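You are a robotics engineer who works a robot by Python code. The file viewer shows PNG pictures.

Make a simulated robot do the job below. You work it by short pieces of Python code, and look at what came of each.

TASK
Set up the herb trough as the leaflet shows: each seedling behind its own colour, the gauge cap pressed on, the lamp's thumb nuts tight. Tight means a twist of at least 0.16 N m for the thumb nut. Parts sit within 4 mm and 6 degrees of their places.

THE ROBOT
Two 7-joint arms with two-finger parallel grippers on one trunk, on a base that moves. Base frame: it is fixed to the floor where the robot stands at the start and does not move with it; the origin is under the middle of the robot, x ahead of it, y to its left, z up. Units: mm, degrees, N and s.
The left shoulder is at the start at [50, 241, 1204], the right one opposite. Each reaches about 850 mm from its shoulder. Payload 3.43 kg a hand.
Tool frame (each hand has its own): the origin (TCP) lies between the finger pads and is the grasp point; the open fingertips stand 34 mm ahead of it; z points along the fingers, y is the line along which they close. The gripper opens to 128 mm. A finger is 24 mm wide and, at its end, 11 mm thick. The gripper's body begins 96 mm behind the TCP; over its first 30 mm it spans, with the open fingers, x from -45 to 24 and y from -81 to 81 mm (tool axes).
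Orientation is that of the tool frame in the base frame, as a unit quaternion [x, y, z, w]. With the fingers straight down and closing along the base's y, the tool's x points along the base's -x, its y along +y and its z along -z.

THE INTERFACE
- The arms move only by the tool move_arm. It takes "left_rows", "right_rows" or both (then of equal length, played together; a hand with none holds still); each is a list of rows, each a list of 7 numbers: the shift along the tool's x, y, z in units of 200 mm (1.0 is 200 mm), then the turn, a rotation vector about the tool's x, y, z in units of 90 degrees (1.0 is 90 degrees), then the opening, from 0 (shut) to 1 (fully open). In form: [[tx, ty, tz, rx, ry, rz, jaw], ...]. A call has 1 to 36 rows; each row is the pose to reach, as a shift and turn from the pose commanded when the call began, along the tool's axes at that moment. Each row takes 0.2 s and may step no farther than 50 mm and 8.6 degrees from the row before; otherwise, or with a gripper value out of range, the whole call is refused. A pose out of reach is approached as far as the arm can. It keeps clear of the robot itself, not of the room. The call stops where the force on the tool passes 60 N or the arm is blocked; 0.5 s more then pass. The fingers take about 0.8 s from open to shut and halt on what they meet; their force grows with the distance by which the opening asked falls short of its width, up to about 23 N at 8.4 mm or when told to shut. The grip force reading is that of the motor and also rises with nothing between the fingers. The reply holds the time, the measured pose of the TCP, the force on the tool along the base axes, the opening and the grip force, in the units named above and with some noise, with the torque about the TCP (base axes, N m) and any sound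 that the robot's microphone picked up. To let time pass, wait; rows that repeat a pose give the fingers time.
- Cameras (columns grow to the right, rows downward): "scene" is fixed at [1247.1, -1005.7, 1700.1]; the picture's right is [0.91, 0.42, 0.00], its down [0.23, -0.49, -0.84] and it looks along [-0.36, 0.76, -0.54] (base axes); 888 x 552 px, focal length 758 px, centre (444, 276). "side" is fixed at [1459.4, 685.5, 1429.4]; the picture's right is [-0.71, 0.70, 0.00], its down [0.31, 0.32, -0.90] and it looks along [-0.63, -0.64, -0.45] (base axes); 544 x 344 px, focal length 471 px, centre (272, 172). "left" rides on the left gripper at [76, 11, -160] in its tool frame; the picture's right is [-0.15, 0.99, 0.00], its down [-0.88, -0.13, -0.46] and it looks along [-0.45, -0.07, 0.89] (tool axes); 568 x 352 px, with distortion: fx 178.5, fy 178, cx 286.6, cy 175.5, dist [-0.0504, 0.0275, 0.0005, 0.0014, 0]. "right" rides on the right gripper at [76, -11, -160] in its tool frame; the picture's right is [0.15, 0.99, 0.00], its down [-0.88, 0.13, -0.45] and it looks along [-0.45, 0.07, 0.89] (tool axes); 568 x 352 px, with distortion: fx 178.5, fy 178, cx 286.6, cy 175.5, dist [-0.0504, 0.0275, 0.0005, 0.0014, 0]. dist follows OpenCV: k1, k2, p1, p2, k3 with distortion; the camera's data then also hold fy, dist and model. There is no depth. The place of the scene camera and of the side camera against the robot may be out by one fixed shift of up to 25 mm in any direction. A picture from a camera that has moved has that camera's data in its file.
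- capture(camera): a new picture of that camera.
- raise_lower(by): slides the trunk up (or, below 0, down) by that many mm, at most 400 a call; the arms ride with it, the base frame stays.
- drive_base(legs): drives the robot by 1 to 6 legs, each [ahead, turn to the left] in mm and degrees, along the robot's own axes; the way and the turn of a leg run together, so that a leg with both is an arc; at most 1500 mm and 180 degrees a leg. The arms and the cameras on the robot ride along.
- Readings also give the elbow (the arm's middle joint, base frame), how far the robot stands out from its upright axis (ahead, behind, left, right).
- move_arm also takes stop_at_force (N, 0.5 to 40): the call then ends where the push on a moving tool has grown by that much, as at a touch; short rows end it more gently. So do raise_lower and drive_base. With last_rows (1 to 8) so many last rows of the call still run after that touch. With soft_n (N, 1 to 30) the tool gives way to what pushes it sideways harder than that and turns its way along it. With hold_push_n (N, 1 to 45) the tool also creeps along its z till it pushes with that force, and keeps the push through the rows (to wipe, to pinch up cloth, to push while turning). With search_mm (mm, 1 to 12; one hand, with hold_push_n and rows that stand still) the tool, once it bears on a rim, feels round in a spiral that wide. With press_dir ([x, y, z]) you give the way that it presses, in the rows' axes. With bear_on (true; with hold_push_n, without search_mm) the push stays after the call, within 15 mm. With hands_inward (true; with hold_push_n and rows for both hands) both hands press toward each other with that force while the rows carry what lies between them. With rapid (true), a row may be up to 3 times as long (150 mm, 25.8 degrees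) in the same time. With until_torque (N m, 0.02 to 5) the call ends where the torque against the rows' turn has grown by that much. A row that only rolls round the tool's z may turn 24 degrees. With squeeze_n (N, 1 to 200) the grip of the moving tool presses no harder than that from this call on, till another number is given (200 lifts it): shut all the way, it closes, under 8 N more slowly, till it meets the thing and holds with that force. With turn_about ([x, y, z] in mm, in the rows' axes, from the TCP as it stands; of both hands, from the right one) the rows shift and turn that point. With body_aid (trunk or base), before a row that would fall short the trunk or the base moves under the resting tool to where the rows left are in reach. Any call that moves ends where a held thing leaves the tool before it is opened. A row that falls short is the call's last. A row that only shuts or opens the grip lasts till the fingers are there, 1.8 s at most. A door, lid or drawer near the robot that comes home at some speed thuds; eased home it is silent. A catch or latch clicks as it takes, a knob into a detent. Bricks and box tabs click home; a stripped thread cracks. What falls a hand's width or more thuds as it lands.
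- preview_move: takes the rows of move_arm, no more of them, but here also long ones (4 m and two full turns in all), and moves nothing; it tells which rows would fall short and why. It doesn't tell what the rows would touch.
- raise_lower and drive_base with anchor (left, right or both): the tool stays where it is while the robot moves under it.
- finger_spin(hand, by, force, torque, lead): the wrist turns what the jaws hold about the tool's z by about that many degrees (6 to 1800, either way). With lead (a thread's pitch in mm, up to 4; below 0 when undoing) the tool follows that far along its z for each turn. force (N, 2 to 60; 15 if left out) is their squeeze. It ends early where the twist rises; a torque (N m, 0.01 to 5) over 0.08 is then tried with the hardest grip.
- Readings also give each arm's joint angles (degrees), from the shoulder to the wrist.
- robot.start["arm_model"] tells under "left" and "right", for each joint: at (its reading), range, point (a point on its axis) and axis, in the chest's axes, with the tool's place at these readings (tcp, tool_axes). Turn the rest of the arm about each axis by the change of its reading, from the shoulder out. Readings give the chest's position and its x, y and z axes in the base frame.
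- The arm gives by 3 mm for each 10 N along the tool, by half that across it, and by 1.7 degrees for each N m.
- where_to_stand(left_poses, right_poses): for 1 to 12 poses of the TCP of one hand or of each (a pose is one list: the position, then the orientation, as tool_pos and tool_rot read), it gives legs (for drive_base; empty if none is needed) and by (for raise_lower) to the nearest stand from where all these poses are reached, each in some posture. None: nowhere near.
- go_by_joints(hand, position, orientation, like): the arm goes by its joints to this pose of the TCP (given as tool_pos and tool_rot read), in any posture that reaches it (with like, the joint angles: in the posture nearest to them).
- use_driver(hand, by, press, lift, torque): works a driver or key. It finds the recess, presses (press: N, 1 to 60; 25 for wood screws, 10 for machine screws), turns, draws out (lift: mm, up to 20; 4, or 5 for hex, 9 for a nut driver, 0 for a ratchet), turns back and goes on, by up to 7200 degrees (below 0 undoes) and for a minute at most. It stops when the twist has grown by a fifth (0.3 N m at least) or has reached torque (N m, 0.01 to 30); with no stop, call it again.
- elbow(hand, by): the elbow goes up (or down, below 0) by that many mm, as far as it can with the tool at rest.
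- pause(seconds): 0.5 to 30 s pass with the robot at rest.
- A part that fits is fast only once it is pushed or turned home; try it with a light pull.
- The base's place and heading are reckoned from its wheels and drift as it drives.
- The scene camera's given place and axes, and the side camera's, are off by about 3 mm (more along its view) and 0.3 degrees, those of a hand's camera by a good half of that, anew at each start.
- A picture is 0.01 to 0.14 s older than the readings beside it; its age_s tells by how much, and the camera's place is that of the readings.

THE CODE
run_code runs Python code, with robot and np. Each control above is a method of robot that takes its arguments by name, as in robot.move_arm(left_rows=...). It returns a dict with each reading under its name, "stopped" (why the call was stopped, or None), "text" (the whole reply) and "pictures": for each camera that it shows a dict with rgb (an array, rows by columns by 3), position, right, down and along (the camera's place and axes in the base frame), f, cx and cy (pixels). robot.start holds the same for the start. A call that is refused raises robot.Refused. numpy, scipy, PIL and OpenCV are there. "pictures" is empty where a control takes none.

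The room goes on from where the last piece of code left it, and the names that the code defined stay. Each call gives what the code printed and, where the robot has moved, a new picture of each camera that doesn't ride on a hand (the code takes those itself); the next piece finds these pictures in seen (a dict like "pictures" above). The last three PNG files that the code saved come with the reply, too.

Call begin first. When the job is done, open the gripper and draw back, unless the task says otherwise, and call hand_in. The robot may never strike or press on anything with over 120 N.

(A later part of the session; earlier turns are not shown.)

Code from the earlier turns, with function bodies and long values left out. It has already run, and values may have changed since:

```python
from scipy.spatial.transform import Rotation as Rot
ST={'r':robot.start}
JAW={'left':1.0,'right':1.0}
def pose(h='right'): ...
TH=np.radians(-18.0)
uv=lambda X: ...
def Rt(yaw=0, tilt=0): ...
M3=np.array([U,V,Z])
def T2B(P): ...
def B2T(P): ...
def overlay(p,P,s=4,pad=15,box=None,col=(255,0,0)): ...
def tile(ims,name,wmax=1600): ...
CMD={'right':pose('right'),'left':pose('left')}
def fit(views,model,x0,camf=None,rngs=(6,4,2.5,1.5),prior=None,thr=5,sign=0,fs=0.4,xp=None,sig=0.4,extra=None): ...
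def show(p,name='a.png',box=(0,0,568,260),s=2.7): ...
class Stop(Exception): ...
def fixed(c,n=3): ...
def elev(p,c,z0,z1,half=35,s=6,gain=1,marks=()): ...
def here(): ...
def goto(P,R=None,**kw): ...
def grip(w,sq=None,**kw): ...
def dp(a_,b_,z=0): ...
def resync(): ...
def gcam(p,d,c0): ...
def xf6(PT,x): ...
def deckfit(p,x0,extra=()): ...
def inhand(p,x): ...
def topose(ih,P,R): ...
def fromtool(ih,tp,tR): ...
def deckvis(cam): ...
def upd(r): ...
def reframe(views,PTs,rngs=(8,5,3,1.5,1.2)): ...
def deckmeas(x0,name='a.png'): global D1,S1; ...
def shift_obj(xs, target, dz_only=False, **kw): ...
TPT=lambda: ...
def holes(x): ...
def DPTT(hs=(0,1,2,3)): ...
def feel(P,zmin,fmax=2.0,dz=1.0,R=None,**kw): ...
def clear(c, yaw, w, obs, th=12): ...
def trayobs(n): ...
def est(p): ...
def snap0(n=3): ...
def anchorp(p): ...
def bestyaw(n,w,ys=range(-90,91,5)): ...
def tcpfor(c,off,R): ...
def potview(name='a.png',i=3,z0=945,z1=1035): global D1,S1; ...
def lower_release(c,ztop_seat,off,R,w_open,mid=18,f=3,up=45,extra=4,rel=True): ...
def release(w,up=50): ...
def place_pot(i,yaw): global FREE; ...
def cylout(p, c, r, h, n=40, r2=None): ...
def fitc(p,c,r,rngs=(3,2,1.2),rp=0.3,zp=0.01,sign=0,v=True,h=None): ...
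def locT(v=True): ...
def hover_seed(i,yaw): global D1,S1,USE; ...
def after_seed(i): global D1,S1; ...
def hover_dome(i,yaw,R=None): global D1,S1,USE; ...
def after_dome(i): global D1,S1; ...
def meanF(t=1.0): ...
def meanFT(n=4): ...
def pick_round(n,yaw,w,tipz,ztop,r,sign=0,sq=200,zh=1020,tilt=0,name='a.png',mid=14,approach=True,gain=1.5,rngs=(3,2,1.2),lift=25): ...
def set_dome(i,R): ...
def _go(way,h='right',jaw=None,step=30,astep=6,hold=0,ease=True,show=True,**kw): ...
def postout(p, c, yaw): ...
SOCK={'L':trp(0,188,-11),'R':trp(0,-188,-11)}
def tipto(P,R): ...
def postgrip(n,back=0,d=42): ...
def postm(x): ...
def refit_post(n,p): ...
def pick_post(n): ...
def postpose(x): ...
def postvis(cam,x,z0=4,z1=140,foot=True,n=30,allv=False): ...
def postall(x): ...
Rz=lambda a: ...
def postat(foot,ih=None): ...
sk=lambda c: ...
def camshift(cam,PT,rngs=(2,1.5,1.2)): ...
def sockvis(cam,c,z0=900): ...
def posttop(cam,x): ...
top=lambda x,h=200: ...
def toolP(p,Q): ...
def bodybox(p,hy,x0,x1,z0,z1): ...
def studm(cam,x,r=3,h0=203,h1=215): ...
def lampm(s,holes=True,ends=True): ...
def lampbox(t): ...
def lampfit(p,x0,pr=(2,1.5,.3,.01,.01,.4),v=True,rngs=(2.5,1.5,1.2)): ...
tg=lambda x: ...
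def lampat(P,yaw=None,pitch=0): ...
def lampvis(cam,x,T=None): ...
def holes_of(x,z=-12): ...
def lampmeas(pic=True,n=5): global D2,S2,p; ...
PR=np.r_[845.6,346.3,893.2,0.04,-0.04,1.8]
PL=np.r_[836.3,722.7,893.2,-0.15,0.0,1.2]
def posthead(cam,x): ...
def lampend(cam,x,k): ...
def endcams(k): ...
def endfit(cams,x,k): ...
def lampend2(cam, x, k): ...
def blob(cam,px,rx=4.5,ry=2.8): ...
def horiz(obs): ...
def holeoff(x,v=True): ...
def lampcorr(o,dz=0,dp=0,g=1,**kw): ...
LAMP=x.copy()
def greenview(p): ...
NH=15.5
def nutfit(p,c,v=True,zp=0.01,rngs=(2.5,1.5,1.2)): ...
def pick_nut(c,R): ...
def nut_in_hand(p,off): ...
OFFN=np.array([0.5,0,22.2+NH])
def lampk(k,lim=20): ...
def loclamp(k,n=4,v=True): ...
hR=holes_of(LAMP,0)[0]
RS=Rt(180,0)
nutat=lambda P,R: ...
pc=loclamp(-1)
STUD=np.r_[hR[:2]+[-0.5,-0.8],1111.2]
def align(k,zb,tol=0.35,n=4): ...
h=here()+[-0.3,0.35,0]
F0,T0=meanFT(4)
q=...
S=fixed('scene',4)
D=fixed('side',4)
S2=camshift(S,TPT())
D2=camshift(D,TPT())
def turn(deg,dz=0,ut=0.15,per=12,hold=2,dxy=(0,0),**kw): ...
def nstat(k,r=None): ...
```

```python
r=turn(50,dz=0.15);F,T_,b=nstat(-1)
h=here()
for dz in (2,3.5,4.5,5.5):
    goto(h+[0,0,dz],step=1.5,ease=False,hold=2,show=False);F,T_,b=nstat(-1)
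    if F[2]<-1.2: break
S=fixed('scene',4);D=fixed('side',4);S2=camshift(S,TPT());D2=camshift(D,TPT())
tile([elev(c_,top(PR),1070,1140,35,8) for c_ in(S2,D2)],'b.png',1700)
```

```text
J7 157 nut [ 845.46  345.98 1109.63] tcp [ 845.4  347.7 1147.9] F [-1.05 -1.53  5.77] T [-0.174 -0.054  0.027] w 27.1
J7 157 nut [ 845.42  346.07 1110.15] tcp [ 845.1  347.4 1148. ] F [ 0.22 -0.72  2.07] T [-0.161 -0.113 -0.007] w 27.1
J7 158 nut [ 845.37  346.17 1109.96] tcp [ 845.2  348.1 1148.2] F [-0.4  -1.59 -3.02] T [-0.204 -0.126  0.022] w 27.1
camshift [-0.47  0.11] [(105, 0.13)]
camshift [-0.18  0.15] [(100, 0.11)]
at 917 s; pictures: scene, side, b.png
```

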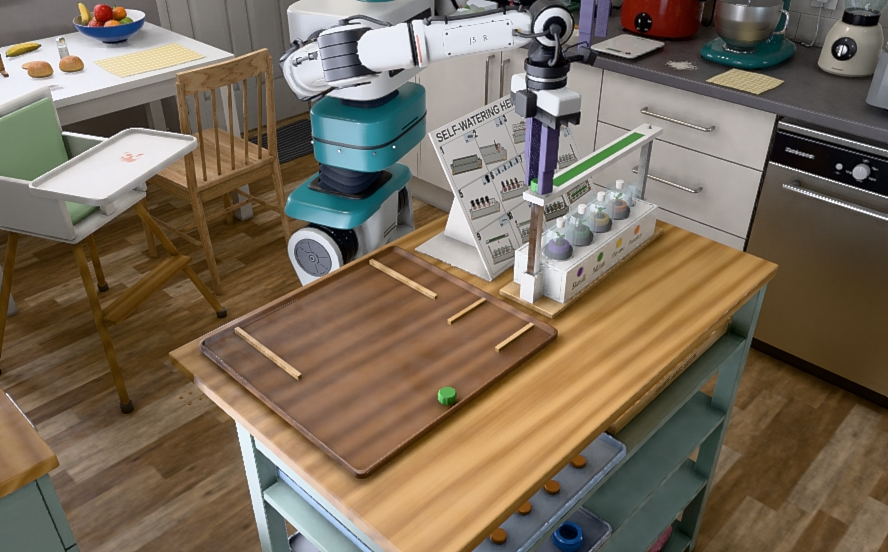

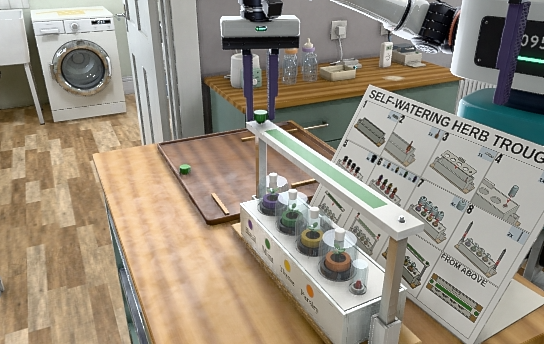

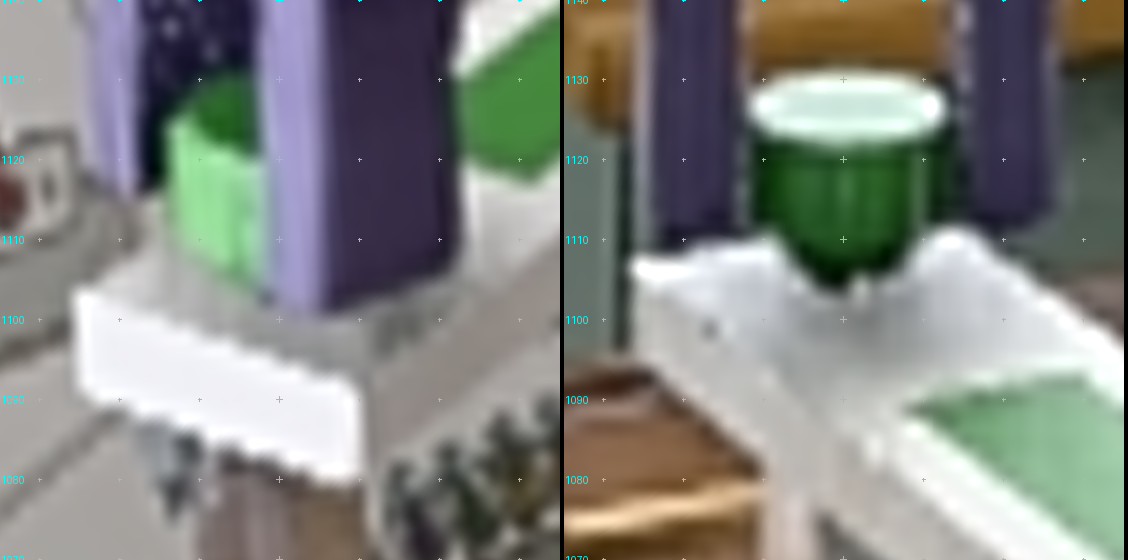

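```python
goto(here()-[0,0,1.5],hold=1,show=False)
def rewind(k,j7=-150):
    grip(38,200,show=False)
    d=j7-ST['r']['right_joint angles'][6]
    R=CMD['right'][1];yaw=np.degrees(np.arctan2(-R[0,1],R[1,1])-TH);CMD['right']=(CMD['right'][0],CMD['right'][1])
    r=turn(d,ut=0.3,per=20,hold=1)
    if r['stopped']: raise Stop('rewind stopped')
def recentre(k,zb):
    R=CMD['right'][1];yaw=np.degrees(np.arctan2(-R[0,1],R[1,1])-TH);R=Rt(yaw,0)
    for it in range(3):
        p=snap0(3);zt=B2T(p['tp'])[2]
        q=loclamp(k,2,v=False);dzc=B2T(q['tp'])[2]-zt
        x=nutfit(q,np.r_[STUD[:2],zb+NH],v=False);e=np.r_[x[:2],zb+37.5]-B2T(q['tp']);print('  nut',x.round(2),'err',e.round(2))
        if (np.linalg.norm(e[:2])<0.5 and abs(e[2])<1.0) or it==2: break
        assert np.linalg.norm(e)<4
        goto(here()+e*[1,1,.8],R,hold=2,show=False)
    return q,x
rewind(-1)
q,x=recentre(-1,1110.0);overlay(q,cylout(q,x[:3],x[3],NH)[0],12,25).save('a.png')
F0,T0=meanFT(3);print(F0.round(2),T0.round(3))
grip(0,200,show=False);F,T_,b=nstat(-1)
for i in range(4):
    dz=0.3+np.clip((1.5-F[2])*0.25,-.5,.8)
    r=turn(75,dz=dz,per=15);print(round(dz,2),end=' ');F,T_,b=nstat(-1)
    if r['stopped'] or np.linalg.norm(F)>9: break
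```

```text
nut [ 845.09  346.32 1125.5    13.06] err [ 0.67 -0.19 -0.49]
  nut [ 845.11  346.51 1125.5    12.95] err [-0.75 -0.04 -0.25]
  nut [ 845.07  346.18 1125.5    12.9 ] err [-0.15  0.52 -0.66]
[-0.1  -0.59 -0.13] [0.008 0.009 0.   ]
J7 -148 nut [ 845.03  346.5  1110.49] tcp [ 844.7  346.1 1147. ] F [-0.29  0.15  0.18] T [ 0.03  -0.013  0.   ] w 26.8
0.63 J7 -74 nut [ 845.01  350.08 1109.31] tcp [ 844.3  347.9 1147.6] F [1.15 2.27 2.33] T [ 0.198 -0.15   0.025] w 26.8
0.09 J7 1 nut [ 846.62  349.61 1109.01] tcp [ 844.6  346.8 1147.4] F [1.53 0.87 0.68] T [-0.068 -0.237  0.005] w 26.8
0.5 J7 76 nut [ 845.85  345.61 1109.91] tcp [ 844.4  346.6 1147.1] F [0.38 0.68 2.78] T [-0.011 -0.031  0.02 ] w 26.8
-0.02 J7 150 nut [ 845.8   346.45 1109.04] tcp [ 843.5  346.5 1145.9] F [0.81 0.13 2.48] T [ 0.055 -0.163  0.015] w 26.8
at 937 s; pictures: scene, side, a.png
```

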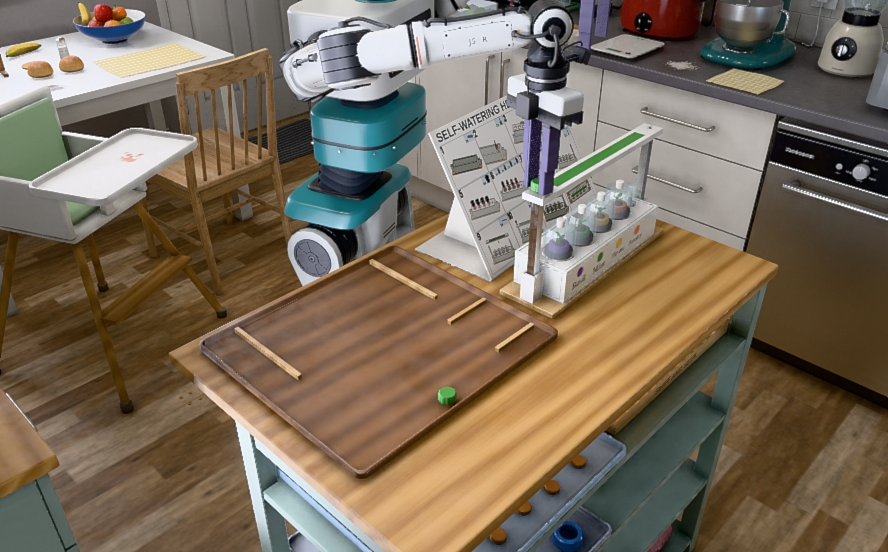

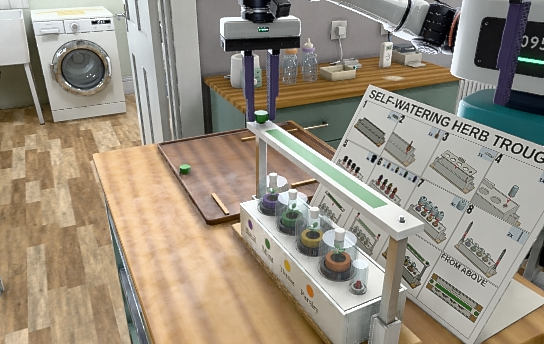

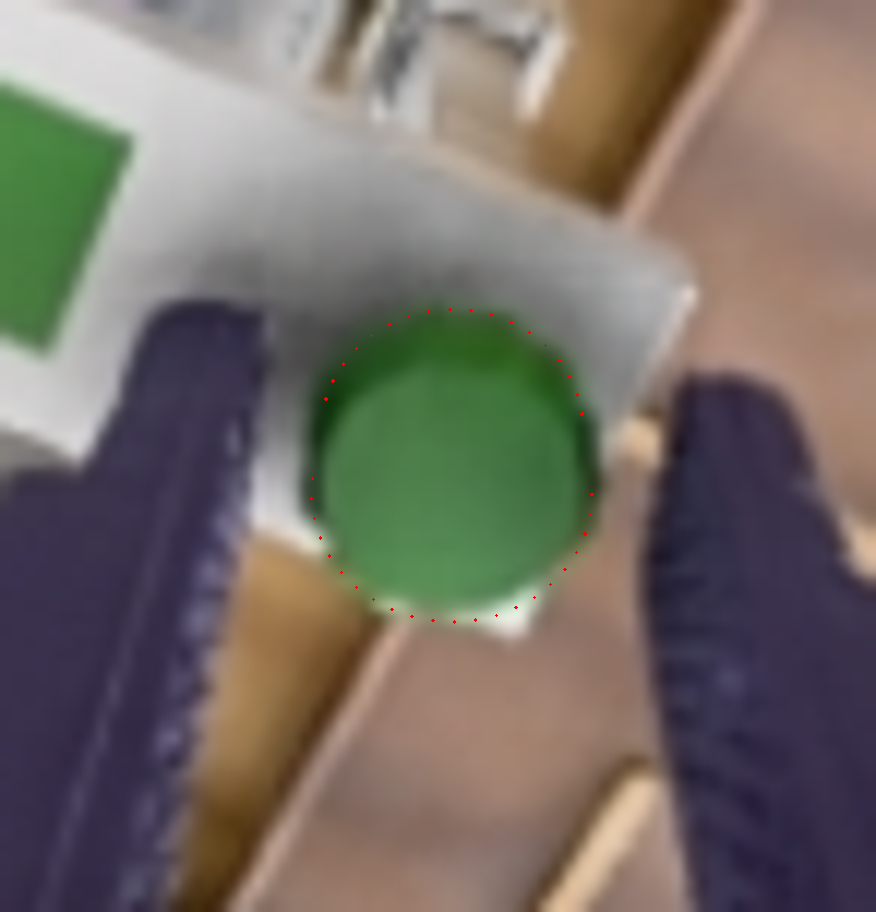

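```python
def stroke(k,zb,ut=0.11):
    global F0,T0
    rewind(k);q,x=recentre(k,zb);F0,T0=meanFT(2)
    grip(0,200,show=False);F=meanF(0.5)[0]-F0
    for i in range(3):
        dz=0.28+np.clip((1.2-F[2])*0.25,-.5,.6)
        r=turn(100,dz=dz,per=10,ut=ut);print(round(dz,2),end=' ');F,T_,b=nstat(k)
        if r['stopped'] or np.linalg.norm(F)>9 or T_[2]>0.1: return True
    return False
zb=1109.2
for s_ in range(3):
    done=stroke(-1,zb);zb-=0.83
    if done: break
print(done,zb)
S=fixed('scene',4);D=fixed('side',4);S2=camshift(S,TPT());D2=camshift(D,TPT())
tile([elev(c_,top(PR),1070,1140,35,8) for c_ in(S2,D2)],'b.png',1700)
```

```text
nut [ 845.64  346.62 1124.7    12.91] err [ 0.45  0.23 -0.32]
  nut [ 845.66  346.78 1124.7    12.9 ] err [ 0.26 -0.24  0.62]
0.59 J7 -49 nut [ 845.9   346.68 1108.35] tcp [ 844.8  347.3 1145.6] F [ 0.1   1.03 -0.4 ] T [ 0.017 -0.021  0.04 ] w 27.0
0.68 J7 52 nut [ 846.25  346.25 1108.01] tcp [ 843.3  347.5 1146.5] F [ 0.99 -0.16  2.4 ] T [-0.183 -0.135  0.05 ] w 27.0
-0.02 J7 150 nut [ 846.35  346.76 1108.7 ] tcp [ 843.7  347.1 1146.2] F [ 0.74 -0.35 -0.6 ] T [-0.098 -0.124  0.03 ] w 27.0
  nut [ 846.03  346.3  1123.87   12.89] err [ 0.16 -0.93  1.02]
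  nut [ 845.99  346.44 1123.87   12.93] err [-0.57 -0.02  0.18]
  nut [ 846.07  346.56 1123.87   12.96] err [-0.41 -0.08  0.18]
0.57 J7 -49 nut [ 848.66  345.78 1107.32] tcp [ 845.   346.8 1144.8] F [ 0.53  1.84 -0.3 ] T [ 0.124 -0.166 -0.02 ] w 27.1
0.66 J7 52 nut [ 846.23  345.91 1107.03] tcp [ 844.   346.4 1144.7] F [1.35 0.89 5.05] T [ 0.014 -0.064  0.015] w 27.1
-0.22 J7 150 nut [ 846.63  346.46 1107.47] tcp [ 844.3  346.8 1144.4] F [0.54 0.27 2.55] T [ 0.024 -0.045  0.005] w 27.1
  nut [ 846.28  345.62 1123.04   12.95] err [-0.16  0.09 -0.49]
0.39 J7 -48 nut [ 846.53  345.92 1106.96] tcp [ 844.6  347.5 1144.7] F [1.76 0.91 3.55] T [ 0.125 -0.134  0.035] w 26.7
-0.22 J7 51 nut [ 846.74  345.75 1106.12] tcp [ 844.7  345.6 1143.3] F [0.77 0.71 0.5 ] T [-0.024  0.008  0.03 ] w 26.7
0.46 J7 150 nut [ 846.66  345.89 1106.62] tcp [ 844.9  345.4 1142.9] F [ 0.58 -0.19  0.15] T [0.033 0.047 0.03 ] w 26.7
False 1106.7100000000003
camshift [-0.41  0.07] [(102, 0.15)]
camshift [-0.18  0.16] [(102, 0.1)]
at 994 s; pictures: scene, side, b.png
```

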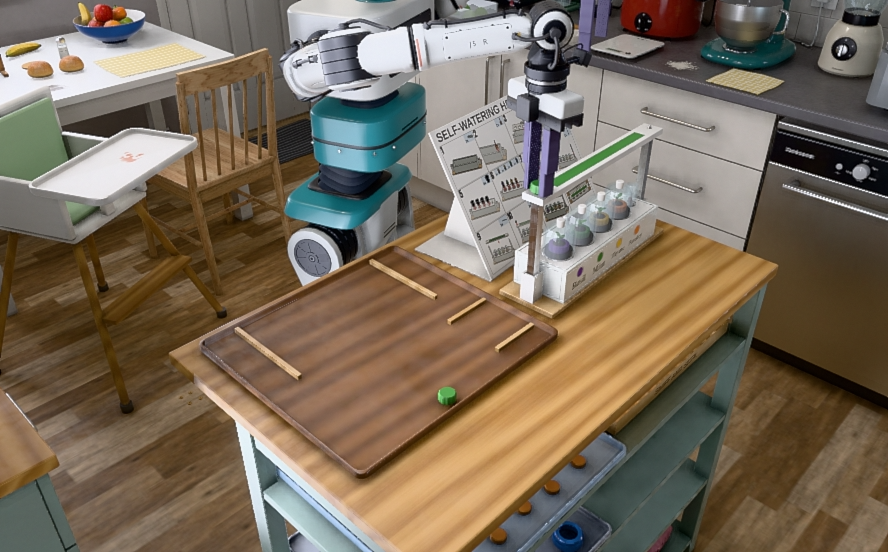

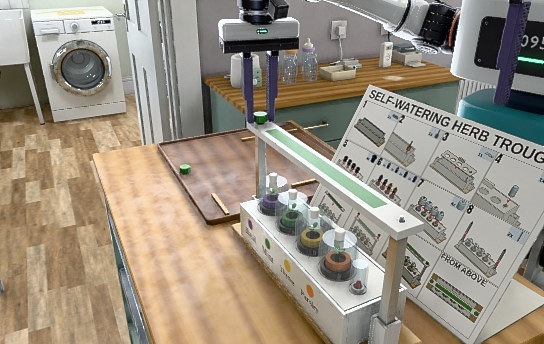

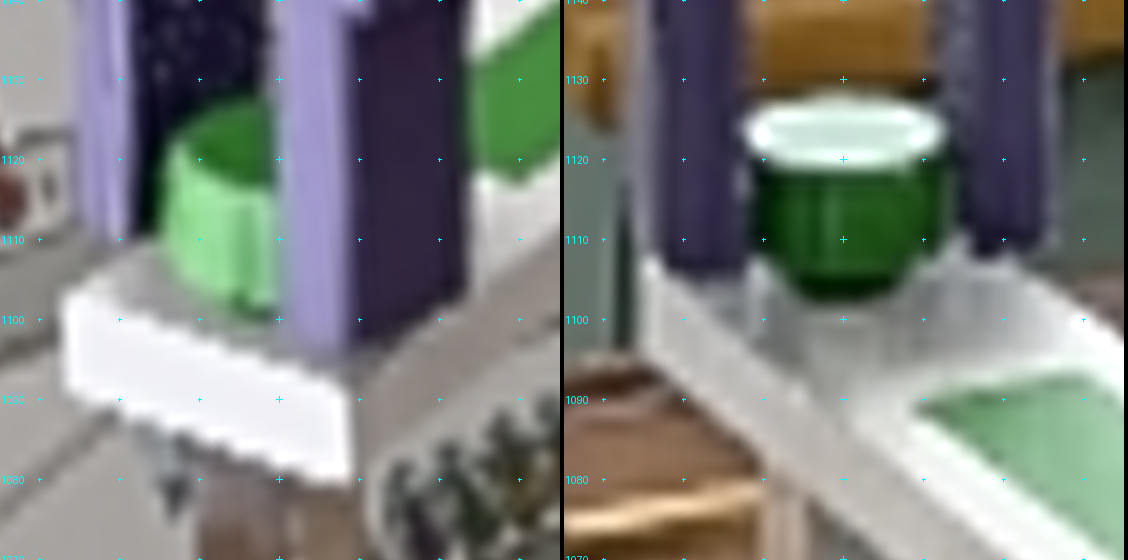

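```python
def stroke(k,zb,ut=0.10,sq=6,per=7):
    global F0,T0
    rewind(k);q,x=recentre(k,zb);F0,T0=meanFT(2)
    grip(0,sq,show=False);F=meanF(1.0)[0]-F0
    for i in range(3):
        dz=0.28+np.clip((0.8-F[2])*0.2,-.4,.4)
        r=turn(100,dz=dz,per=per,ut=ut);print(round(dz,2),'gf',r['right_gripper_force'],end=' ');F,T_,b=nstat(k)
        if r['stopped'] or np.linalg.norm(F)>9 or T_[2]>0.08: return True
    return False
for s_ in range(2):
    done=stroke(-1,zb);zb=max(zb-0.83,1105.2)
    if done: break
print(done,zb)
S=fixed('scene',4);D=fixed('side',4);S2=camshift(S,TPT());D2=camshift(D,TPT())
tile([elev(c_,top(PR),1070,1140,35,8) for c_ in(S2,D2)],'b.png',1700)
```

```text
nut [ 846.21  345.78 1122.21   12.94] err [0.73 0.02 0.73]
  nut [ 846.17  345.57 1122.21   13.  ] err [-0.9  -0.08  0.21]
  nut [ 846.27  345.76 1122.21   12.94] err [ 0.74 -0.09 -0.47]
   > stopped in row 12 (right hand): the torque grew by the amount asked; the commanded pose is now the measured one
0.5 gf 7.0 J7 -74 nut [ 846.44  349.55 1106.38] tcp [ 843.7  347.5 1143.2] F [ 0.83  1.88 -0.55] T [ 0.011  0.014 -0.07 ] w 27.3
True 1105.8800000000003
camshift [-0.6   0.19] [(109, 0.16)]
camshift [-0.17  0.15] [(102, 0.11)]
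at 1009 s; pictures: scene, side, b.png
```

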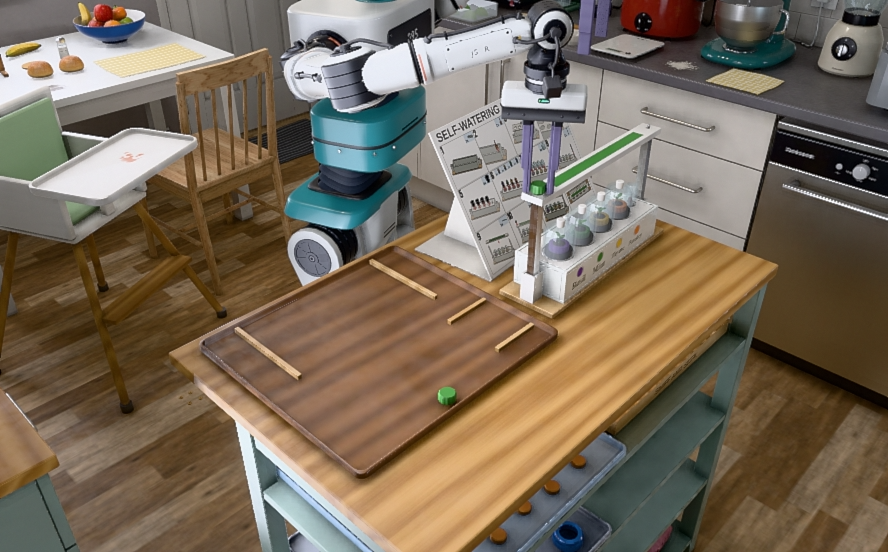

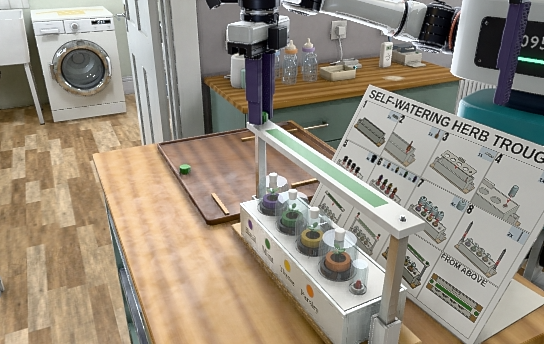

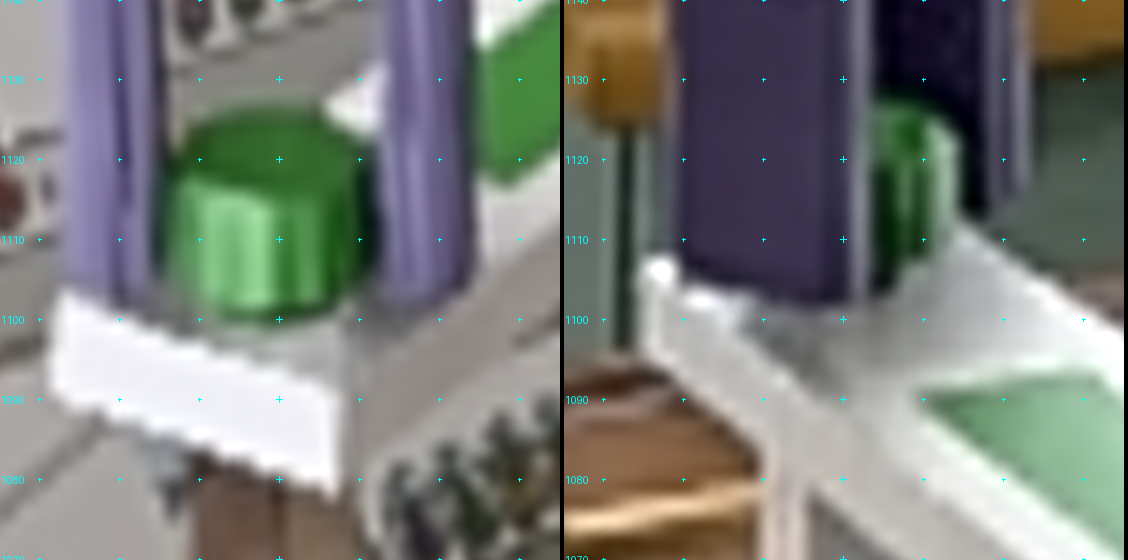

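```python
def survey(pic=True,name='a.png'):
    global S2,D2
    S=fixed('scene',5);D=fixed('side',5);S2=camshift(S,TPT());D2=camshift(D,TPT());VS=[S2,D2];o={}
    for nm,x0 in(('R',PR),('L',PL)):
        y,e=fit(VS,lambda y,i:postvis(VS[i],y,z0=(75 if nm=='R' else 95,120 if nm=='R' else 70)[i],z1=(170,178)[i],foot=False),x0,prior=[.3,.3,.01,1,1,.3],rngs=(2.5,1.5,1.2));print(nm,y.round(2),'top',top(y,206).round(2),e);o[nm]=y
    x,e=fit(VS,lambda x,i:lampvis(VS[i],x),np.r_[840.5,532,1104.5,0,0,1.6],prior=[5,5,5,1,.3,1],rngs=(3,2,1.5,1.2));print('lamp',x.round(2),e)
    for k in(-1,1):
        pe=[lampend2(c_,x,k) for c_ in VS];print('hole',k,horiz(list(zip(VS,pe))).round(2))
    if pic: tile([elev(c_,np.r_[SOCK[s_][:2],1000],880,1135,35,3.6) for s_ in'RL' for c_ in VS],name,1700)
    return o,x
o,x=survey();print(SOCK)
```

```text
camshift [-0.56  0.17] [(108, 0.17)]
camshift [-0.17  0.15] [(102, 0.11)]
R [845.58 346.33 893.2    0.26  -0.11   1.83] top [ 845.19  345.4  1099.2 ] [(56, 0.34), (55, 0.1)]
L [836.02 722.76 893.2    0.02  -0.68   1.35] top [ 833.57  722.64 1099.19] [(55, 0.27), (54, 0.37)]
lamp [ 837.88  533.46 1104.22    0.07   -0.08    1.88] [(208, 0.38), (199, 0.28)]
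hole -1 [843.14 347.09]
hole 1 [832.64 722.55]
{'L': array([836.31642385, 722.53653118, 949.40582576]), 'R': array([845.66786625, 346.65283837, 949.40582576])}
at 1009 s; pictures: a.png
```

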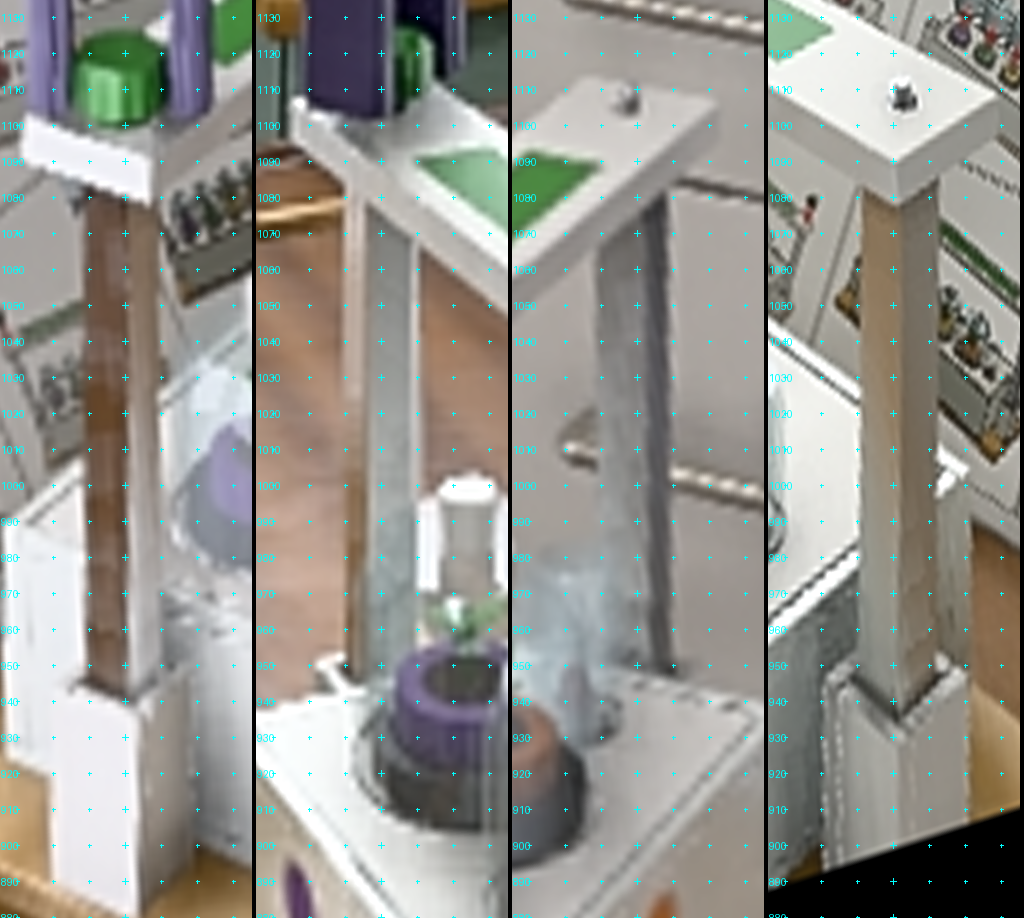

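```python
grip(40,200);upd(robot.pause(seconds=1.5))
goto(here()+[0,0,30],Rt(90,0),step=8,hold=2)
o,x=survey()
p=snap0(4);show(p,'b.png')
```

```text
t=1009.7 uvz=[ 842.3  345.9 1144. ] yaw=123.3 z=[ 0.     0.006 -1.   ] F=[ 0.4 -0.6 -0.6] T=[ 0.03 -0.01 -0.01] w=40.5 gf=0.1 el=[ 639.  141. 1298.] q=[ 110.   45.  -93.   75.  101. -104.  -74.] chz=1225.2 stop=None
t=1013.3 uvz=[ 843.4  344.9 1174.3] yaw=90.0 z=[ 0.004 -0.005 -1.   ] F=[-0.1 -0.9 -0.3] T=[-0.02  0.    0.02] w=40.5 gf=0.0 el=[ 638.  146. 1322.] q=[ 114.   43.  -94.   71.  102. -107.  -42.] chz=1226.3 stop=None
camshift [-0.4   0.05] [(104, 0.15)]
camshift [-0.18  0.15] [(101, 0.1)]
R [845.83 346.33 893.2    0.07  -0.02   1.79] top [ 845.77  346.1  1099.2 ] [(56, 0.36), (53, 0.12)]
L [836.09 722.78 893.2   -0.18   0.02   1.36] top [ 836.14  723.42 1099.2 ] [(55, 0.24), (57, 0.37)]
lamp [ 839.7   534.09 1104.32    0.02    0.06    1.64] [(206, 0.39), (202, 0.26)]
hole -1 [845.11 347.08]
hole 1 [835.1  723.17]
at 1013 s; pictures: scene, side, a.png, b.png
```

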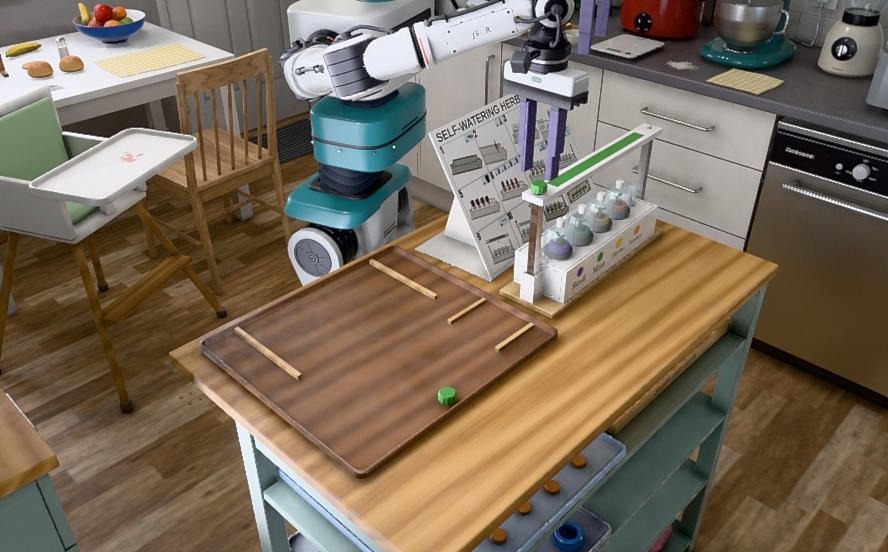

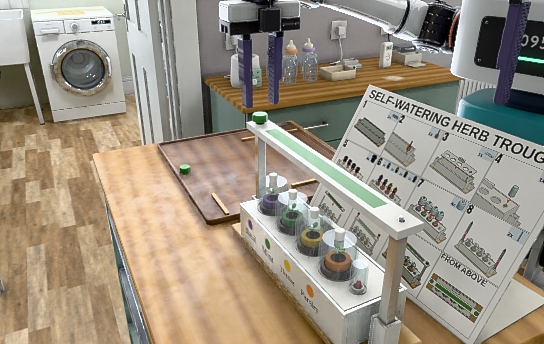

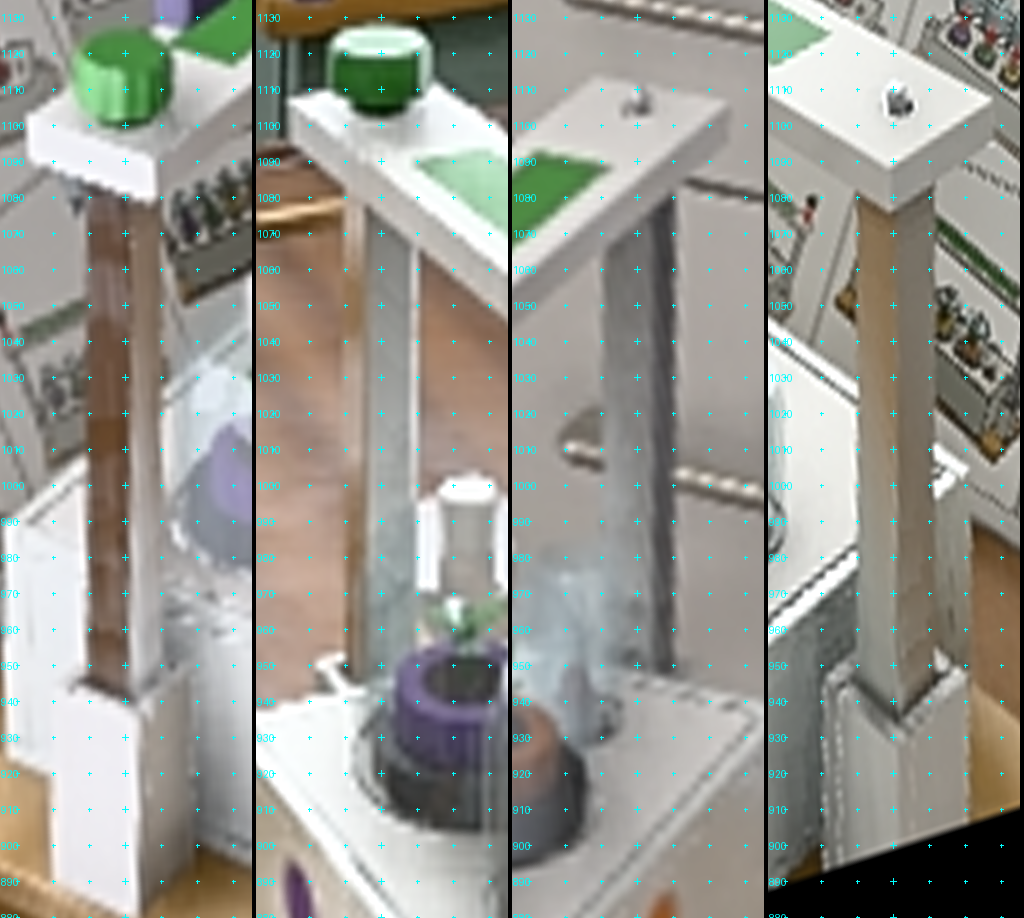

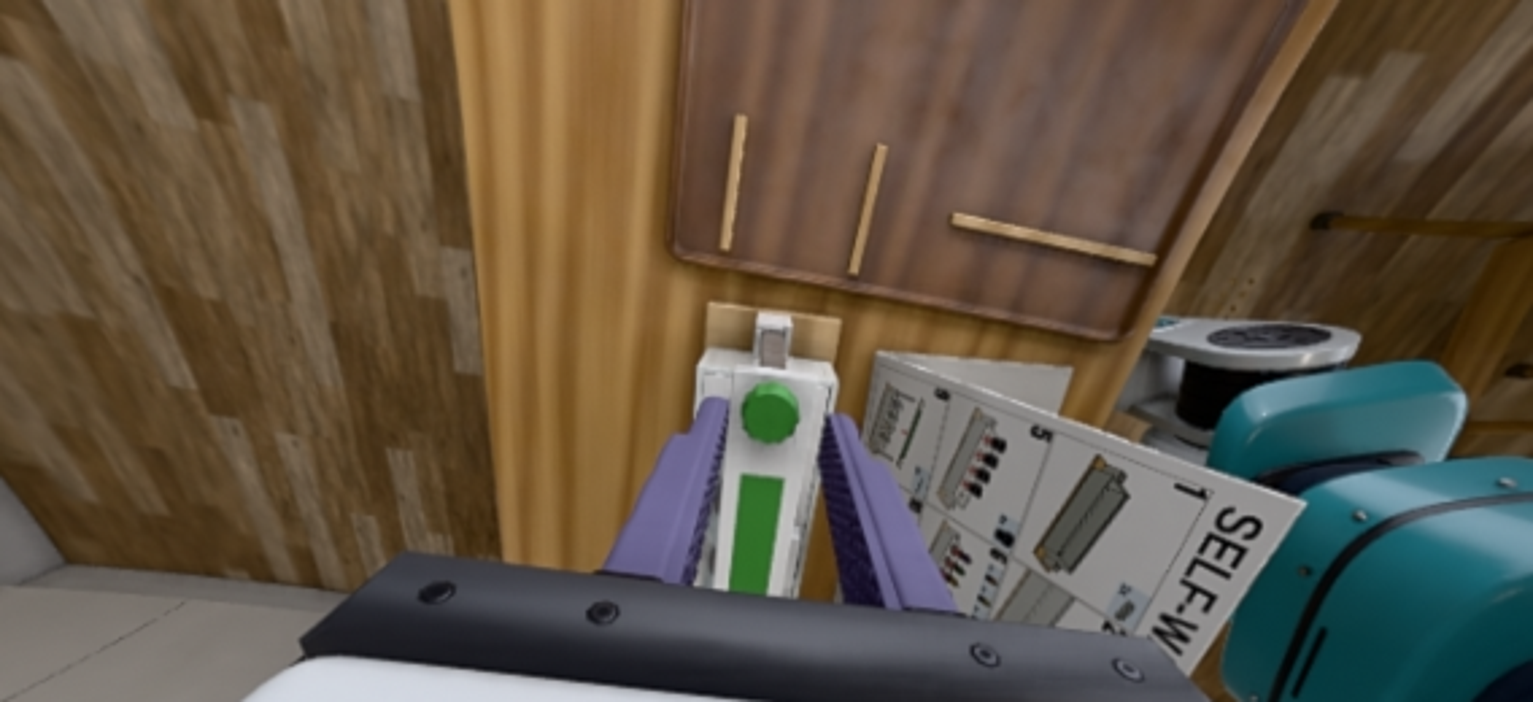

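```python
LAMP=np.r_[840.3,535.1,1105.2,0,0,1.5]
VW=[]
for yw in (90,0,-90):
    goto((845.7,346.2,1166),Rt(yw,0),step=8,astep=8,hold=2,show=False);q=loclamp(-1);VW.append(q)
turn(-290,ut=None,per=20);q=loclamp(-1);VW.append(q)
GV=[greenview(q) for q in VW]
for q in VW: print(B2T(q['tp']).round(1),nutfit(q,np.r_[845.7,346.2,1122.2],v=False).round(2))
x,e=fit(GV,lambda x,i:cylout(GV[i],x[:3],x[3],x[4]),np.r_[845.7,346.2,1122.2,13.3,NH],prior=[5,5,3,.5,3],rngs=(2.5,1.5,1.2),thr=4);print(x.round(2),e)
tile([overlay(q,cylout(q,x[:3],x[3],x[4])[0],9,10) for q in VW]+[elev(c_,x[:3],1085,1135,25,10) for c_ in(S2,D2)],'a.png')
```

```text
loc [-0.51 -1.49  0.74  0.    0.    0.03] [(58, 0.11)]
loc [-0.82 -0.8   0.28 -0.   -0.    0.08] [(68, 0.13)]
loc [ 0.2  -0.46 -0.27  0.   -0.    0.11] [(80, 0.17)]
loc [ 0.05 -1.26  0.23  0.01  0.    0.18] [(97, 0.15)]
[ 844.9  344.3 1167.6] [ 845.64  345.83 1122.2    12.72]
[ 845.8  345.1 1166.8] [ 846.21  346.65 1122.2    12.83]
[ 846.1  344.5 1167.8] [ 846.05  345.51 1122.2    12.77]
[ 846.3  344.8 1167.8] [ 845.28  345.91 1122.2    13.02]
[ 845.73  345.9  1121.52   13.09   11.89] [(40, 0.21), (40, 0.31), (39, 0.15), (40, 0.23)]
at 1024 s; pictures: scene, side, a.png
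```

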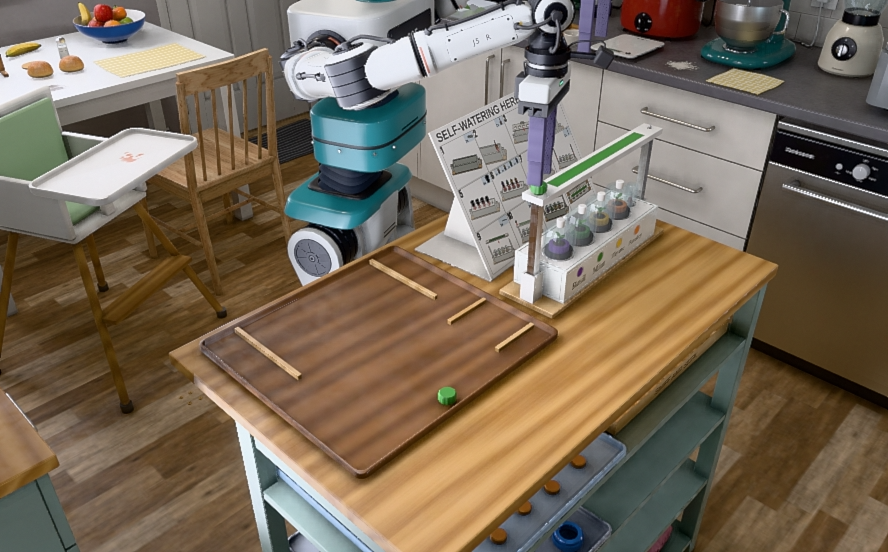

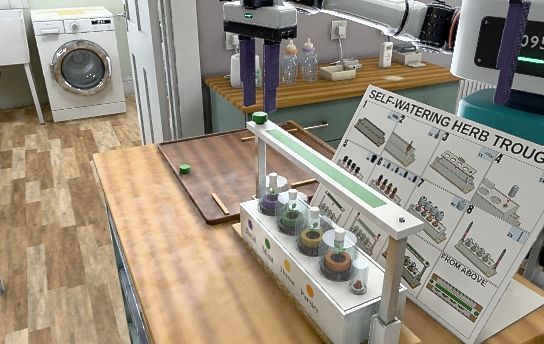

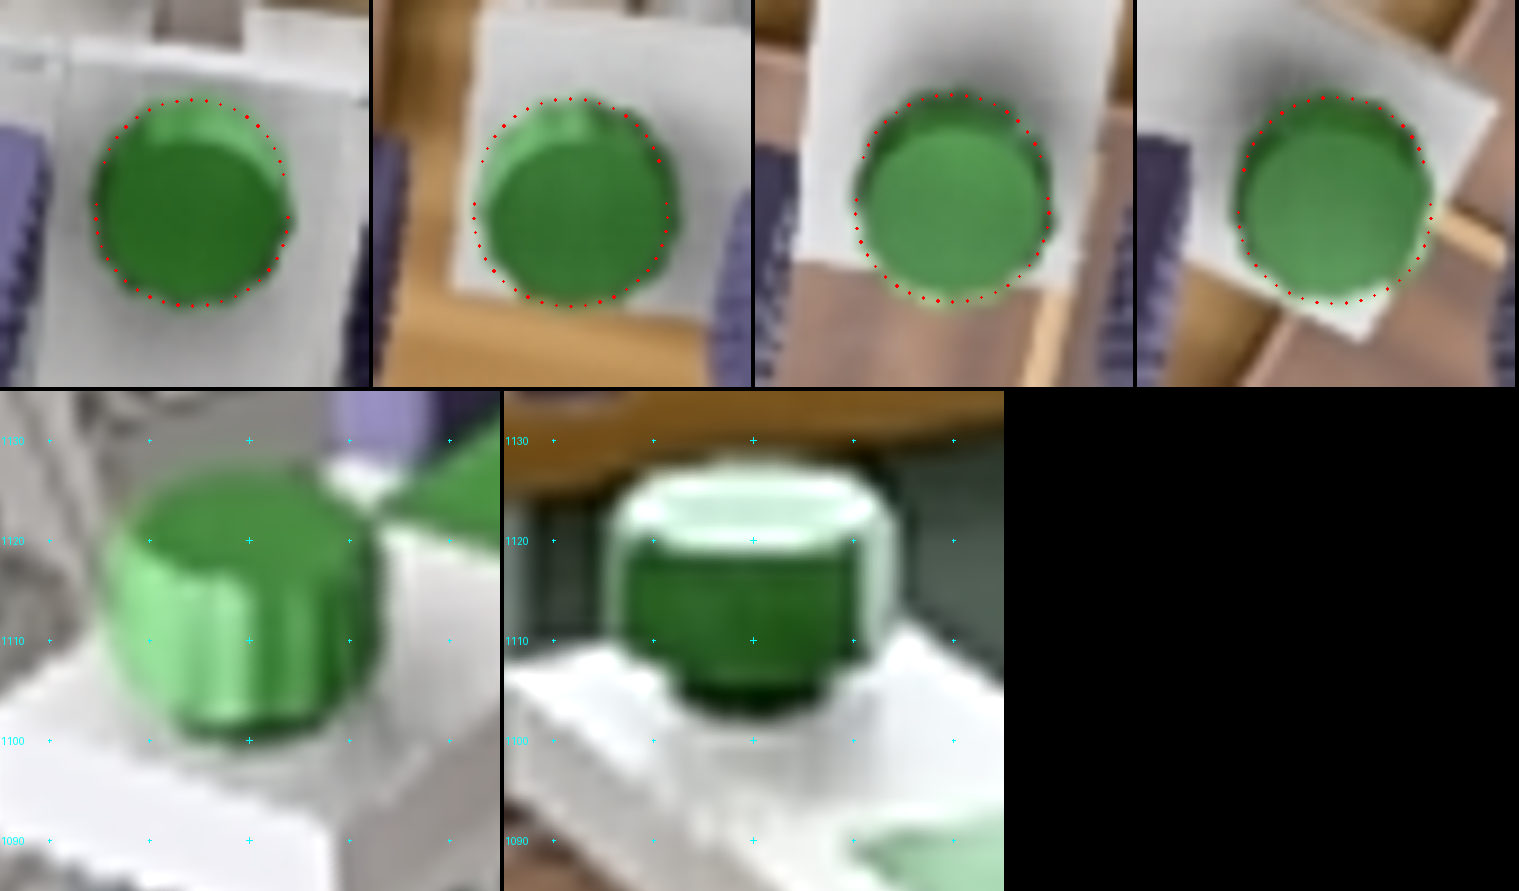

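```python
NH=12.0;STUD[:2]=845.75,345.95
def recentre(k,zt,tipz=1109.0):
    R=CMD['right'][1];yaw=np.degrees(np.arctan2(-R[0,1],R[1,1])-TH);R=Rt(yaw,0)
    for it in range(5):
        q=loclamp(k,3,v=False)
        x=nutfit(q,np.r_[STUD[:2],zt],v=False);e=np.r_[x[:2],tipz+34]-B2T(q['tp']);print('  nut',x.round(2),'err',e.round(2))
        if (np.linalg.norm(e[:2])<0.45 and abs(e[2])<1.0) or it==4: break
        assert np.linalg.norm(e[:2])<4
        g=0.7 if np.linalg.norm(e[:2])<1.2 else 1
        goto(here()+e*[g,g,.9 if abs(e[2])>.7 else 0],R,hold=2,show=False,step=6)
    return q,x
q,x=recentre(-1,1121.7)
F0,T0=meanFT(5);print(F0.round(2),T0.round(3))
grip(0,8,show=False)
def tstat(n=3):
    F,T_=meanFT(n);r=ST['r'];print('J7',round(r['right_joint angles'][6],1),'tcp',uv(r['right_tool_pos']),'F',(F-F0).round(2),'T',(T_-T0).round(3),'w',r['right_grip_width'],'gf',r['right_gripper_force']);return F-F0,T_-T0
F,T_=tstat()
for i in range(7):
    r=turn(42,dz=0.12+np.clip((0.8-F[2])*0.15,-.3,.3),per=4,ut=0.12);F,T_=tstat()
    if r['stopped'] or T_[2]>0.08: break
```

```text
nut [ 845.56  345.99 1121.7    13.3 ] err [ -0.72   1.23 -24.85]
  nut [ 845.72  346.3  1121.7    13.26] err [-0.33  0.45 -1.18]
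  nut [ 845.88  346.11 1121.7    13.28] err [ 0.38 -0.47 -0.56]
  nut [ 845.94  346.11 1121.7    13.3 ] err [-0.31  0.38 -0.49]
  nut [ 845.86  346.04 1121.7    13.28] err [-0.28  0.34 -0.44]
[-0.19  0.21  0.22] [-0.004 -0.008  0.012]
J7 -150.7 tcp [ 845.   347.3 1142.6] F [-0.1   0.15 -0.52] T [ 0.007  0.008 -0.005] w 27.7 gf 6.9
   > stopped in row 7 (right hand): the torque grew by the amount asked; the commanded pose is now the measured one
J7 -130.8 tcp [ 843.4  347.  1142.9] F [ 0.16 -0.01 -0.09] T [ 0.024 -0.011 -0.045] w 27.4 gf 6.7
at 1037 s; pictures: scene, side
```

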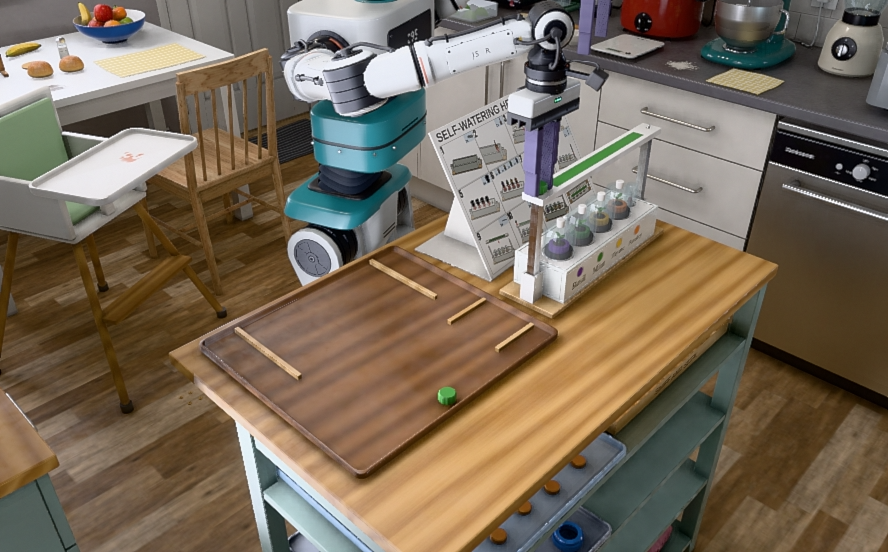

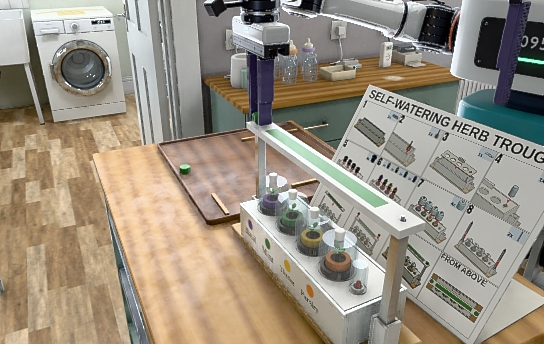

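```python
grip(0,200,show=False);F,T_=tstat(2)
for i in range(20):
    r=turn(3,per=1.5,ut=None,hold=2);F,T_=tstat(3)
    if r['stopped'] or T_[2]>0.19 or np.linalg.norm(F)>8: break
```

```text
J7 -130.7 tcp [ 843.4  347.  1142.9] F [-0.07  0.28 -0.37] T [-0.004  0.016 -0.047] w 26.9 gf 22.3
J7 -127.9 tcp [ 843.3  347.1 1142.9] F [ 0.42 -0.39 -0.39] T [0.021 0.009 0.045] w 26.9 gf 21.8
J7 -124.9 tcp [ 843.3  347.1 1142.9] F [ 0.33 -0.76 -0.75] T [-0.005  0.001  0.045] w 26.9 gf 22.2
J7 -121.9 tcp [ 843.3  347.2 1142.9] F [ 0.45  0.18 -0.45] T [-0.003  0.009  0.048] w 26.9 gf 22.2
J7 -119.0 tcp [ 843.3  347.2 1142.9] F [ 0.12  0.25 -0.09] T [ 0.021 -0.015  0.065] w 26.9 gf 22.2
J7 -116.2 tcp [ 843.5  346.8 1142.9] F [0.01 1.4  0.01] T [0.058 0.003 0.045] w 26.9 gf 21.9
J7 -113.0 tcp [ 843.   347.  1142.9] F [ 0.64  0.94 -0.29] T [-0.017  0.008  0.051] w 26.9 gf 21.9
J7 -109.8 tcp [ 843.2  347.3 1142.9] F [ 0.6  -0.19 -0.42] T [0.014 0.021 0.071] w 26.9 gf 22.0
J7 -106.9 tcp [ 843.3  347.3 1142.9] F [ 0.63 -0.04 -0.02] T [0.001 0.028 0.065] w 26.9 gf 22.4
J7 -104.0 tcp [ 843.3  347.3 1142.8] F [ 0.01 -0.09 -0.45] T [-0.004  0.012  0.098] w 26.9 gf 22.3
J7 -101.1 tcp [ 843.4  347.3 1142.8] F [-0.08 -0.23 -0.89] T [0.012 0.003 0.058] w 26.9 gf 22.1
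J7 -97.9 tcp [ 843.   347.3 1142.8] F [ 1.    0.56 -0.19] T [-0.01  -0.025  0.078] w 26.9 gf 22.3
J7 -95.0 tcp [ 844.6  346.4 1142.4] F [ 0.14 -0.05 -0.02] T [-0.003  0.019  0.055] w 26.9 gf 22.2
J7 -91.7 tcp [ 844.4  346.4 1142.4] F [0.84 0.3  0.35] T [0.005 0.015 0.075] w 26.9 gf 22.0
J7 -88.9 tcp [ 844.7  346.3 1142.4] F [ 0.46  0.5  -0.05] T [0.021 0.03  0.078] w 26.9 gf 22.4
J7 -86.0 tcp [ 844.6  346.3 1142.4] F [0.52 0.31 0.38] T [-0.    -0.001  0.078] w 26.9 gf 21.7
J7 -82.8 tcp [ 844.7  346.5 1142.4] F [ 0.21  0.28 -0.19] T [0.002 0.003 0.081] w 26.9 gf 22.2
J7 -80.0 tcp [ 844.3  346.4 1142.4] F [ 0.87 -0.04  0.15] T [0.004 0.029 0.091] w 26.9 gf 22.3
J7 -76.8 tcp [ 844.4  346.5 1142.4] F [ 0.22  0.04 -0.02] T [0.005 0.039 0.071] w 26.9 gf 22.1
J7 -74.1 tcp [ 844.6  346.6 1142.4] F [ 0.61 -0.33  0.01] T [0.    0.031 0.058] w 26.9 gf 22.2
J7 -70.9 tcp [ 844.4  346.5 1142.4] F [ 1.14 -0.34  0.38] T [ 0.015 -0.017  0.085] w 26.9 gf 22.1
at 1087 s; pictures: scene, side
```

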